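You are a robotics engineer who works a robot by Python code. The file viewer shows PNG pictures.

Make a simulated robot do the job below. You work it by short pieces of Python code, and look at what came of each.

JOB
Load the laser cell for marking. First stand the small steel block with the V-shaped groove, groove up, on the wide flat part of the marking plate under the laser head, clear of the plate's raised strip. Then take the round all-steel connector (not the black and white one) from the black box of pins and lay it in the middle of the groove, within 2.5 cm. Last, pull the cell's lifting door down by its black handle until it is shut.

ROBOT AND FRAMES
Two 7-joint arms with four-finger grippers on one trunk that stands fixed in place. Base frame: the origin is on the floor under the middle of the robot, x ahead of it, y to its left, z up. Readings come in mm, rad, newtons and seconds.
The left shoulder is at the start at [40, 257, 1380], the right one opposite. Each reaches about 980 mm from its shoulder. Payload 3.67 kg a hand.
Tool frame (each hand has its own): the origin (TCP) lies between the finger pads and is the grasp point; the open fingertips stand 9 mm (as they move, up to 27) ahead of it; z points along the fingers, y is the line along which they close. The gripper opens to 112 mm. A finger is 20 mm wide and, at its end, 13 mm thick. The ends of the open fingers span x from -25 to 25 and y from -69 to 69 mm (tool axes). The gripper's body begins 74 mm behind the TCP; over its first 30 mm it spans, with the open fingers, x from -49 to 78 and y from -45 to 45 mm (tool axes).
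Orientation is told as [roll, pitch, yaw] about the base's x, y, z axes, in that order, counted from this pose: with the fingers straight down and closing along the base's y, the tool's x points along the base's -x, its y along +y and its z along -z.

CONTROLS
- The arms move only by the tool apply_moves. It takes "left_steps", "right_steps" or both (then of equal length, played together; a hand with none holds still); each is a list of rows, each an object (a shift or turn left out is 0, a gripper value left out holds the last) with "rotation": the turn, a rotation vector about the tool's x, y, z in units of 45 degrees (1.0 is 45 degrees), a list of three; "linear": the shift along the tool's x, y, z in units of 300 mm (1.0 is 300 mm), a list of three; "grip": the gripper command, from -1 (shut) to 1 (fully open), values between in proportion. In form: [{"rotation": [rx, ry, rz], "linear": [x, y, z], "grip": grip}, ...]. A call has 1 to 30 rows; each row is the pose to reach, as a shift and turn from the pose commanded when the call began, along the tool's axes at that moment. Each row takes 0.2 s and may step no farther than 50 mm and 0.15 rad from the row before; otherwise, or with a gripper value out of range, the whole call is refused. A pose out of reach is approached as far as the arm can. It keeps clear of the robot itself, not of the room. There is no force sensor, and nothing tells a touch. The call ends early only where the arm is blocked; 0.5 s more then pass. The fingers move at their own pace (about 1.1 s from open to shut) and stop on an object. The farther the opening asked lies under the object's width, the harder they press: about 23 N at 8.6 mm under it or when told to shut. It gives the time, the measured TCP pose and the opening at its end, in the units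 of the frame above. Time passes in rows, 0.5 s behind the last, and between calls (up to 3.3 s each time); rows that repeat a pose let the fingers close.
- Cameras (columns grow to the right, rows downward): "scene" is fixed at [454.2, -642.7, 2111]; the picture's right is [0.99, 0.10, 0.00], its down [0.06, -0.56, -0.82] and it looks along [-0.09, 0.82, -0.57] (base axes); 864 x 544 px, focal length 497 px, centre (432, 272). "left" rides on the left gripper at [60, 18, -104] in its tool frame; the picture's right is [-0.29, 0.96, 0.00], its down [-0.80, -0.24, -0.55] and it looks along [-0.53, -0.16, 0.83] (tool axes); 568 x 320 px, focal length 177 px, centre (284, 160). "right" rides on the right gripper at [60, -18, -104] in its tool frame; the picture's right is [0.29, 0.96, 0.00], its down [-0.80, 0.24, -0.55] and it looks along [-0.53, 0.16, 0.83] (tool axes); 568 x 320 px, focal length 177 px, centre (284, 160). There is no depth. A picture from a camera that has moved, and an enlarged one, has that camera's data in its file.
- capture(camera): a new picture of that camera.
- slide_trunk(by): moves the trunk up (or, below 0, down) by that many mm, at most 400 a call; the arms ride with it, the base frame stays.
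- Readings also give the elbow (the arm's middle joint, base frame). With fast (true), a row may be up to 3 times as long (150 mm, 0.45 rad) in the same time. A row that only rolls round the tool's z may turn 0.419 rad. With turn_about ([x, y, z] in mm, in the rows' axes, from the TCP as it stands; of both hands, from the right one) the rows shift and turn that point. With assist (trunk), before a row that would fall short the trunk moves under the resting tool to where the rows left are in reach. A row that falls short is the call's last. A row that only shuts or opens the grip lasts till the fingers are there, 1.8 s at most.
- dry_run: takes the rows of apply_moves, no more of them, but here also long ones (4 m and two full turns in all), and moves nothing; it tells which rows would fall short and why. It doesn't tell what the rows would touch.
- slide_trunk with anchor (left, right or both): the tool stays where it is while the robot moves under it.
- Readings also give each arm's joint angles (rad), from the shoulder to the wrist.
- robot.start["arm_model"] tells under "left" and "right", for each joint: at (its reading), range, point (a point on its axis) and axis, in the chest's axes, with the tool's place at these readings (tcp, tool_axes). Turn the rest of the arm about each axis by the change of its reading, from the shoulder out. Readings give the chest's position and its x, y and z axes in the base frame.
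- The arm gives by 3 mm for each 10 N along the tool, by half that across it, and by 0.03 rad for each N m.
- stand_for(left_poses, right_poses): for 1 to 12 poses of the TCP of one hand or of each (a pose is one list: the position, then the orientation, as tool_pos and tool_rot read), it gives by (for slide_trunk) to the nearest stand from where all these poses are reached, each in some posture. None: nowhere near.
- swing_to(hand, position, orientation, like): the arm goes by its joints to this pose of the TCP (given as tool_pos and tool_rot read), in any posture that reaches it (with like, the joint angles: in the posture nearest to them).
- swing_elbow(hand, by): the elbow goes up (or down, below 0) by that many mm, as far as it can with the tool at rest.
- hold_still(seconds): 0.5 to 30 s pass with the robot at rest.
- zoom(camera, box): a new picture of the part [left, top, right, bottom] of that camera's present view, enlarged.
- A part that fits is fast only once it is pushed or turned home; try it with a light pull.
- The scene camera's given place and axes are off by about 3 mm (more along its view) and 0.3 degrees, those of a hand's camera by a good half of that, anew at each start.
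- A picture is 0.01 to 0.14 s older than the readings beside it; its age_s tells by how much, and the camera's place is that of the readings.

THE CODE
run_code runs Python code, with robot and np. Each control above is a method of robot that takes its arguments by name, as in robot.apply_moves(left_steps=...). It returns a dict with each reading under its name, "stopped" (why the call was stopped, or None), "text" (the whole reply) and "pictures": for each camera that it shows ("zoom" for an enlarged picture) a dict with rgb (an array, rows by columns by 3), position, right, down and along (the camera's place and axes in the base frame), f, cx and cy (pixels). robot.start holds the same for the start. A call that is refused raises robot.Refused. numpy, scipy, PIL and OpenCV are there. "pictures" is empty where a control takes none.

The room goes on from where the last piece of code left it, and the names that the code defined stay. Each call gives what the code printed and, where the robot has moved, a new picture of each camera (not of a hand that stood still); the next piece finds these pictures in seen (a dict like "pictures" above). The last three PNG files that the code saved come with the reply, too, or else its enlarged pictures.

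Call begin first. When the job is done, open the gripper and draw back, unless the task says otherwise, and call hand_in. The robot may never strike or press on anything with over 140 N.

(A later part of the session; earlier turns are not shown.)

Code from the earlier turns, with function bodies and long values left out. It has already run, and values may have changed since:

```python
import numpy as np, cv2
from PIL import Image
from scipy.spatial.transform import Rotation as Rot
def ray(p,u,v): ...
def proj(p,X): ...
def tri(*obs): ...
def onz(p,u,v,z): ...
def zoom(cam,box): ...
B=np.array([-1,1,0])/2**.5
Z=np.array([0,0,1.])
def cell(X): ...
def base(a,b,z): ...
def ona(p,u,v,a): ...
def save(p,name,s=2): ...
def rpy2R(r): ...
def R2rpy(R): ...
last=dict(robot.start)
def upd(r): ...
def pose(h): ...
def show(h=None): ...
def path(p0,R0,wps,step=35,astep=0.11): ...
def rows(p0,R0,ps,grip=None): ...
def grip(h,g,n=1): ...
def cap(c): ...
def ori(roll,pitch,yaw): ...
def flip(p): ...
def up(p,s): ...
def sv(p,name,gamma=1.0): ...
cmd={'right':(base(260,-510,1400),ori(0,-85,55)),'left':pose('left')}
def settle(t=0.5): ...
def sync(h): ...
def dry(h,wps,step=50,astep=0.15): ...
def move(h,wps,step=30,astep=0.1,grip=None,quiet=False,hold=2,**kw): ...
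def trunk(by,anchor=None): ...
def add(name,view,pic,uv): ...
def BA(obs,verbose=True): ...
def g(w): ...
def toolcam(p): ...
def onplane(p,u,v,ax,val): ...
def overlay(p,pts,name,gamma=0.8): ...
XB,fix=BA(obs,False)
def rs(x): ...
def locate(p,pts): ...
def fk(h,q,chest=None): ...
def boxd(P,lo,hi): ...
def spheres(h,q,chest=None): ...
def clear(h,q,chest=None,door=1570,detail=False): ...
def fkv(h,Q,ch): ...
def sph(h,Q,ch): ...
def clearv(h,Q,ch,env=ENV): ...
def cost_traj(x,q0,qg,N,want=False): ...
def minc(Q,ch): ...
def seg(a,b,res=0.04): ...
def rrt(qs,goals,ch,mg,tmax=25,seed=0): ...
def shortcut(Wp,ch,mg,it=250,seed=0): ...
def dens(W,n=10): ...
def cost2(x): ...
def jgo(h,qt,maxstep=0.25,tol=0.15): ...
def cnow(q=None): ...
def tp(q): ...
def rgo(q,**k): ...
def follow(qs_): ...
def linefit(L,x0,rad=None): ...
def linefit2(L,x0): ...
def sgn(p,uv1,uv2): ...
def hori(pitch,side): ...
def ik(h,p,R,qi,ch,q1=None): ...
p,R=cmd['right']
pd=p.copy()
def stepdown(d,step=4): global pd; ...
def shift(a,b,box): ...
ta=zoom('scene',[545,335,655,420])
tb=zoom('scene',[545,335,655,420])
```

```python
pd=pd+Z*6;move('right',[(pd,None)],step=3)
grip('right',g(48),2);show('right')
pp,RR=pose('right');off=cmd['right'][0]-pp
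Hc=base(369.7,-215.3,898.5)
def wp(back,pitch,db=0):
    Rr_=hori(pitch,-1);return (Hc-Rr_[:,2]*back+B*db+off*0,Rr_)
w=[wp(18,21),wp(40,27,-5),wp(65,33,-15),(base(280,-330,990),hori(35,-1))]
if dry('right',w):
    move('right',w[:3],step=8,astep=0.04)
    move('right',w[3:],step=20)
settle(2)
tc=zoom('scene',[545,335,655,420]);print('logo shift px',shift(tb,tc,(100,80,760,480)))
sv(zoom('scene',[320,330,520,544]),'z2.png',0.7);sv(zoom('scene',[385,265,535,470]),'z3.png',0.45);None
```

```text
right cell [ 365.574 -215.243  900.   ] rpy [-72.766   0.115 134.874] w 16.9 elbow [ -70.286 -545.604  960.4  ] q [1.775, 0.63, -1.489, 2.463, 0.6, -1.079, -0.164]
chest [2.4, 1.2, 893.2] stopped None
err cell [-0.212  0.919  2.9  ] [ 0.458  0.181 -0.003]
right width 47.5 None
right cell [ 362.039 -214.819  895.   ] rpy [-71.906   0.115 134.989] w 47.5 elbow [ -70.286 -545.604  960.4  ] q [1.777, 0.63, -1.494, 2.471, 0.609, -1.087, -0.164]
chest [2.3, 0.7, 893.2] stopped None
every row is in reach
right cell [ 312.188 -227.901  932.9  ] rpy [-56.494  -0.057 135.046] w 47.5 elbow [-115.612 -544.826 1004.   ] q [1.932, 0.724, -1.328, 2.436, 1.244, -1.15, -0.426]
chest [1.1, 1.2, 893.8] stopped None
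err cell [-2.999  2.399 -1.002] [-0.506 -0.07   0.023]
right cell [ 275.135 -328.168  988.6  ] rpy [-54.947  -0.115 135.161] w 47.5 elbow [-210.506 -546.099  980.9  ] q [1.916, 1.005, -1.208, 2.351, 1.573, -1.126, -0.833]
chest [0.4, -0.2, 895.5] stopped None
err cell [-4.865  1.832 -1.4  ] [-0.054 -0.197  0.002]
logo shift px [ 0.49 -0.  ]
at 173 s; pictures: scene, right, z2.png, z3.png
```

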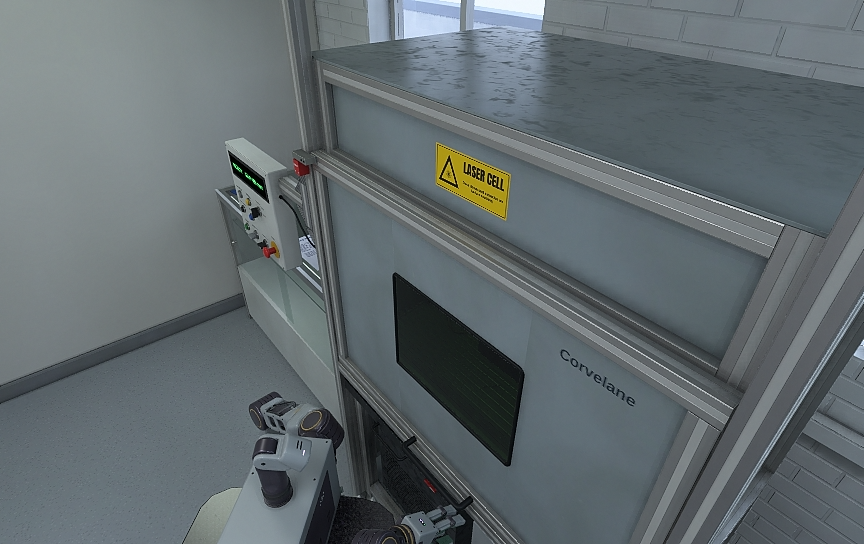

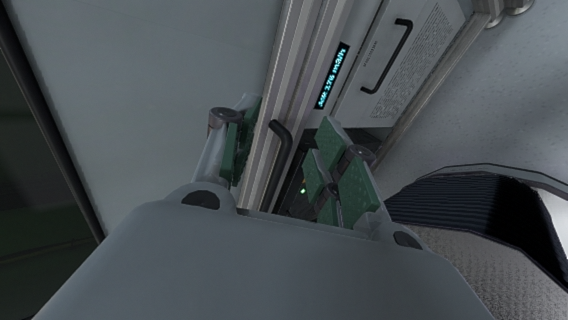

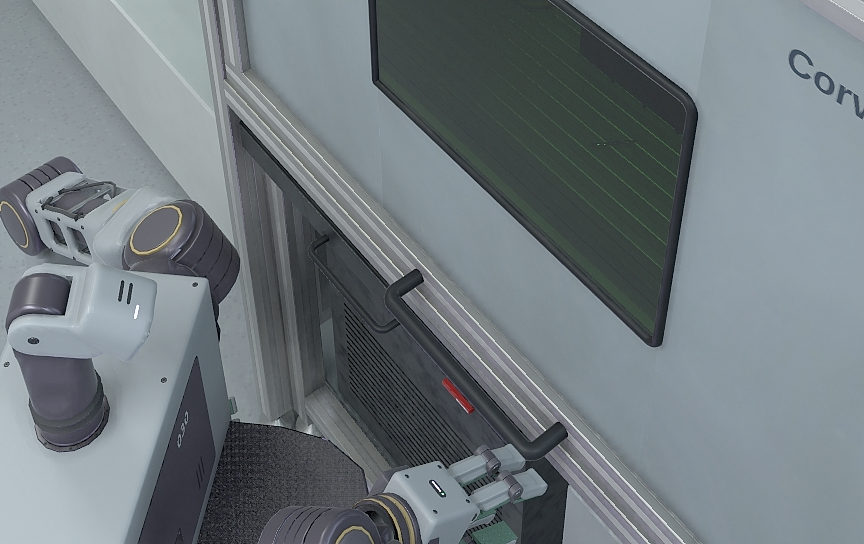

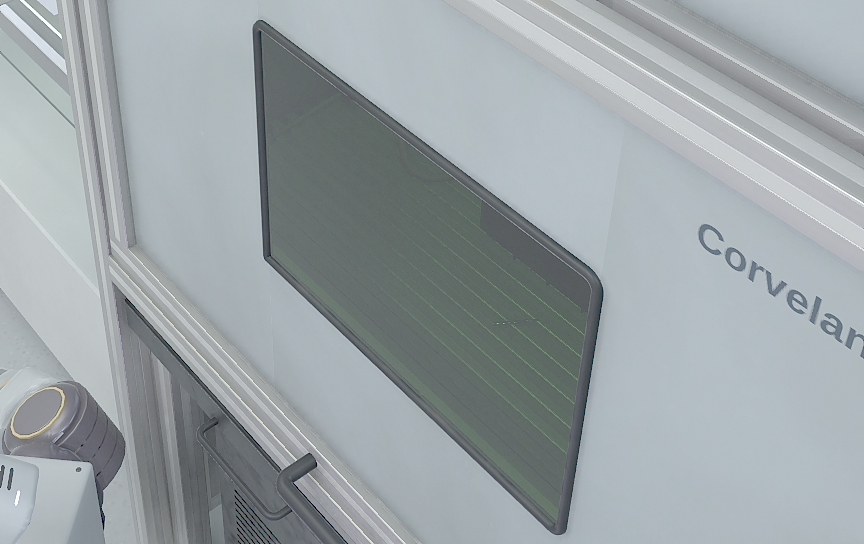

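```python
Sx=fix(cap('scene'),'S');print('window',[cell(ona(Sx,u,v,430)).round() for u,v in[(395,274),(523,372),(510,465),(398,362)]])
r=trunk(330)
p,R=cmd['right'];c=cell(p)
w=[(base(275,-250,c[2]),None)]
if dry('right',w): move('right',w,step=20,grip=1)
Rw=cap('right');u,v=proj(Rw,base(819,-262,965));print(u,v)
zw=up(zoom('right',[int(u-45),max(0,int(v-30)),int(u+45),max(0,int(v-30))+60]),2)
a=zw['rgb'].astype(float);a=(a-np.percentile(a,1))/(np.percentile(a,99.8)-np.percentile(a,1));Image.fromarray((a.clip(0,1)**.8*255).astype(np.uint8)).save('z1.png')
```

```text
window [array([ 430.,   51., 1424.]), array([ 430., -366., 1420.]), array([ 430., -368., 1130.]), array([ 430.,   57., 1122.])]
None
left cell [228.466 201.455 806.8  ] rpy [-142.495  -44.576  117.514] w 30.4 elbow [ 154.008  465.559 1070.1  ] q [-1.136, 0.574, -0.335, 1.546, 0.283, 1.88, 0.342]
right cell [ 277.469 -329.653 1318.5  ] rpy [-54.832  -0.115 135.103] w 47.5 elbow [-213.688 -546.452 1311.7  ] q [1.939, 1.005, -1.229, 2.346, 1.581, -1.119, -0.833]
chest [1.9, 0.8, 1222.7] stopped None
every row is in reach
right cell [ 274.57  -248.407 1316.2  ] rpy [-54.66   -0.229 134.874] w 112.1 elbow [-160.796 -541.078 1346.9  ] q [2.012, 0.836, -1.211, 2.407, 1.522, -1.19, -0.572]
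chest [1.9, 1.1, 1222.7] stopped None
err cell [-0.43   1.593 -2.3  ] [-0.171  0.121  0.226]
277.4723422679457 55.67025368683667
at 179 s; pictures: scene, right, left, z1.png
```

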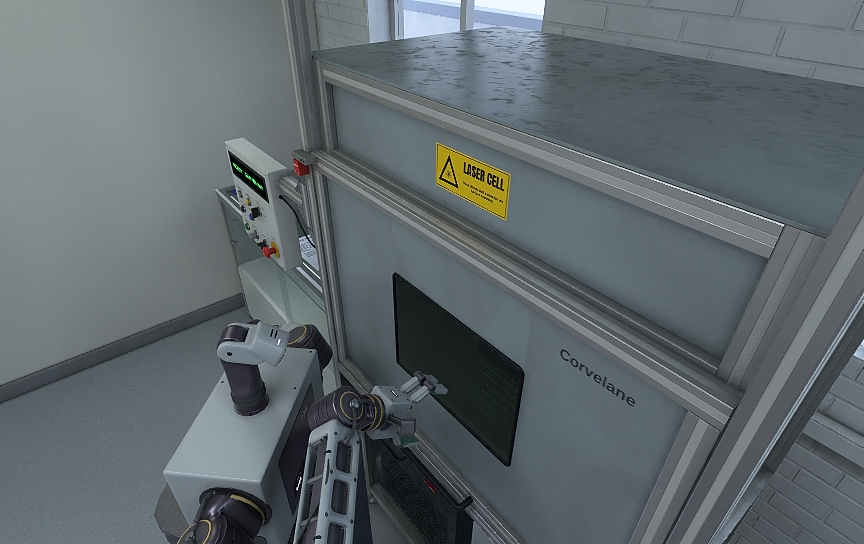

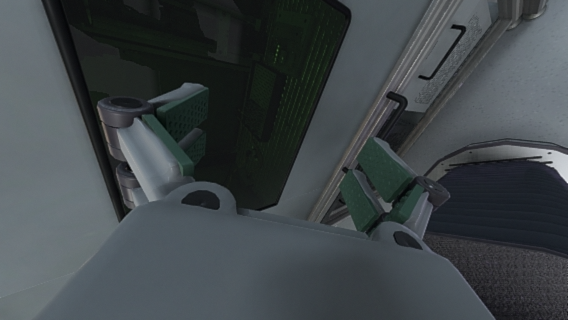

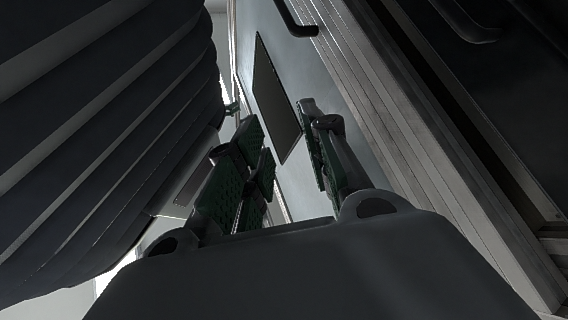

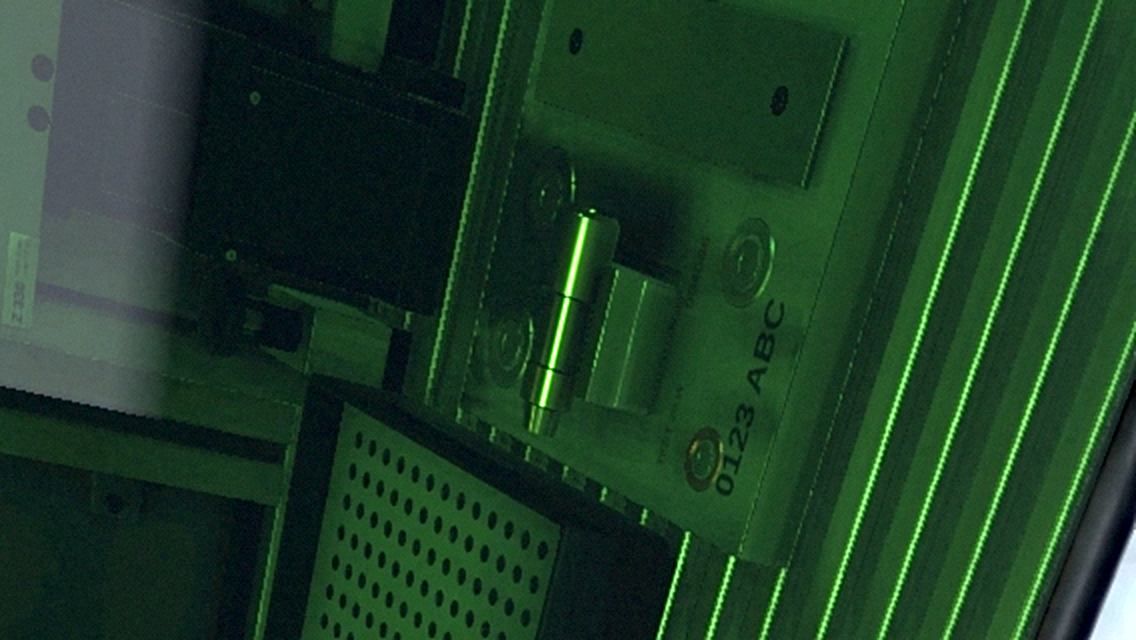

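```python
print(cell(onz(zw,590,212,970.5)),cell(onz(zw,540,433,970.5)))
w=[(base(200,-430,1330),None)]
if dry('right',w): move('right',w,step=25)
grip('left',g(80),1)
settle(3)
tc=zoom('scene',[545,335,655,420]);print('logo shift px',shift(tb,tc,(100,80,760,480)))
sv(zoom('scene',[215,120,345,215]),'z3.png',0.8);show()
```

```text
[ 816.85  -295.677  970.5  ] [ 815.669 -228.335  970.5  ]
every row is in reach
right cell [ 201.172 -426.88  1332.   ] rpy [-54.717  -0.286 134.874] w 112.1 elbow [-322.229 -518.946 1268.3  ] q [1.836, 1.346, -1.112, 2.321, 1.841, -1.119, -1.227]
chest [0.4, 0.6, 1225.9] stopped None
err cell [1.172 3.12  2.   ] [-0.114  0.088  0.273]
left width 80.0 None
logo shift px [ 0.49 -0.01]
left cell [228.395 201.243 810.4  ] rpy [-142.609  -44.748  117.571] w 80.0 elbow [ 154.361  466.62  1071.7  ] q [-1.134, 0.574, -0.337, 1.545, 0.283, 1.878, 0.342]
right cell [ 199.687 -426.527 1331.4  ] rpy [-54.717  -0.286 134.874] w 112.1 elbow [-322.229 -518.946 1268.3  ] q [1.836, 1.346, -1.11, 2.32, 1.843, -1.121, -1.229]
chest [0.4, 0.5, 1225.9] stopped None
at 186 s; pictures: scene, right, left, z3.png
```

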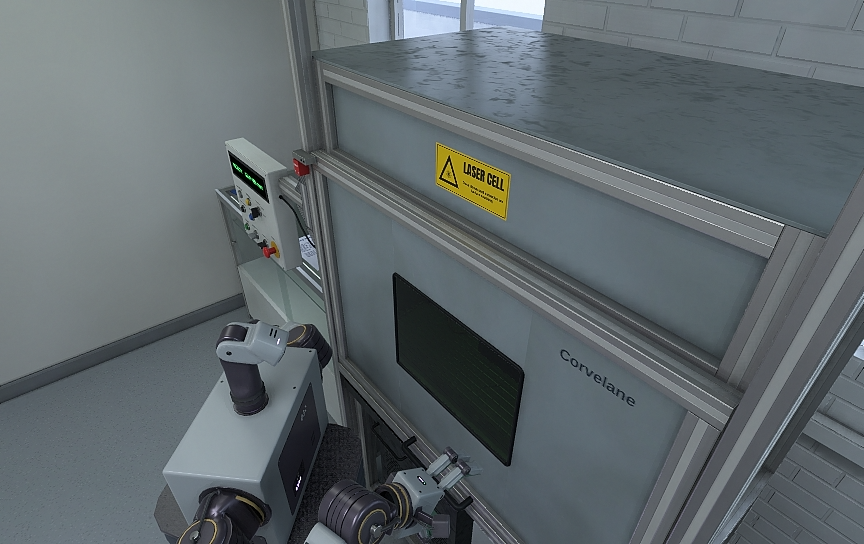

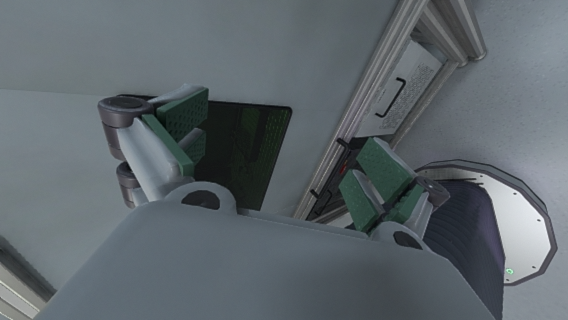

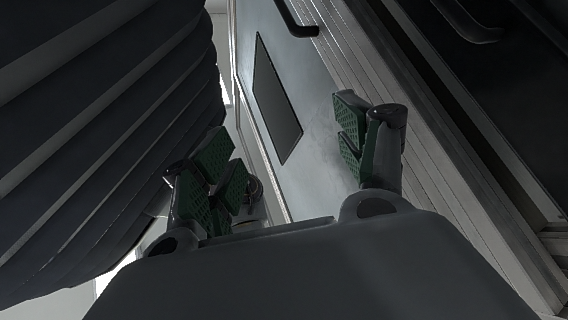

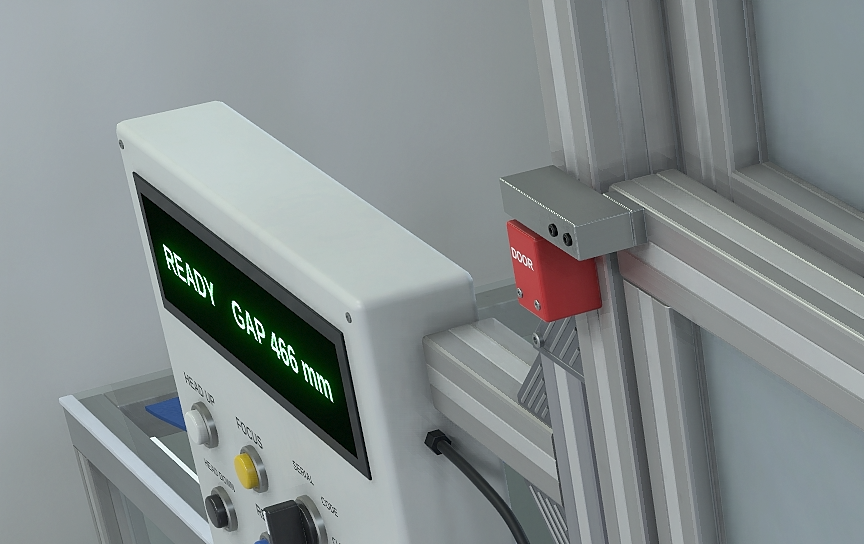

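Request:
hand_in()

```text
Handed in.
```

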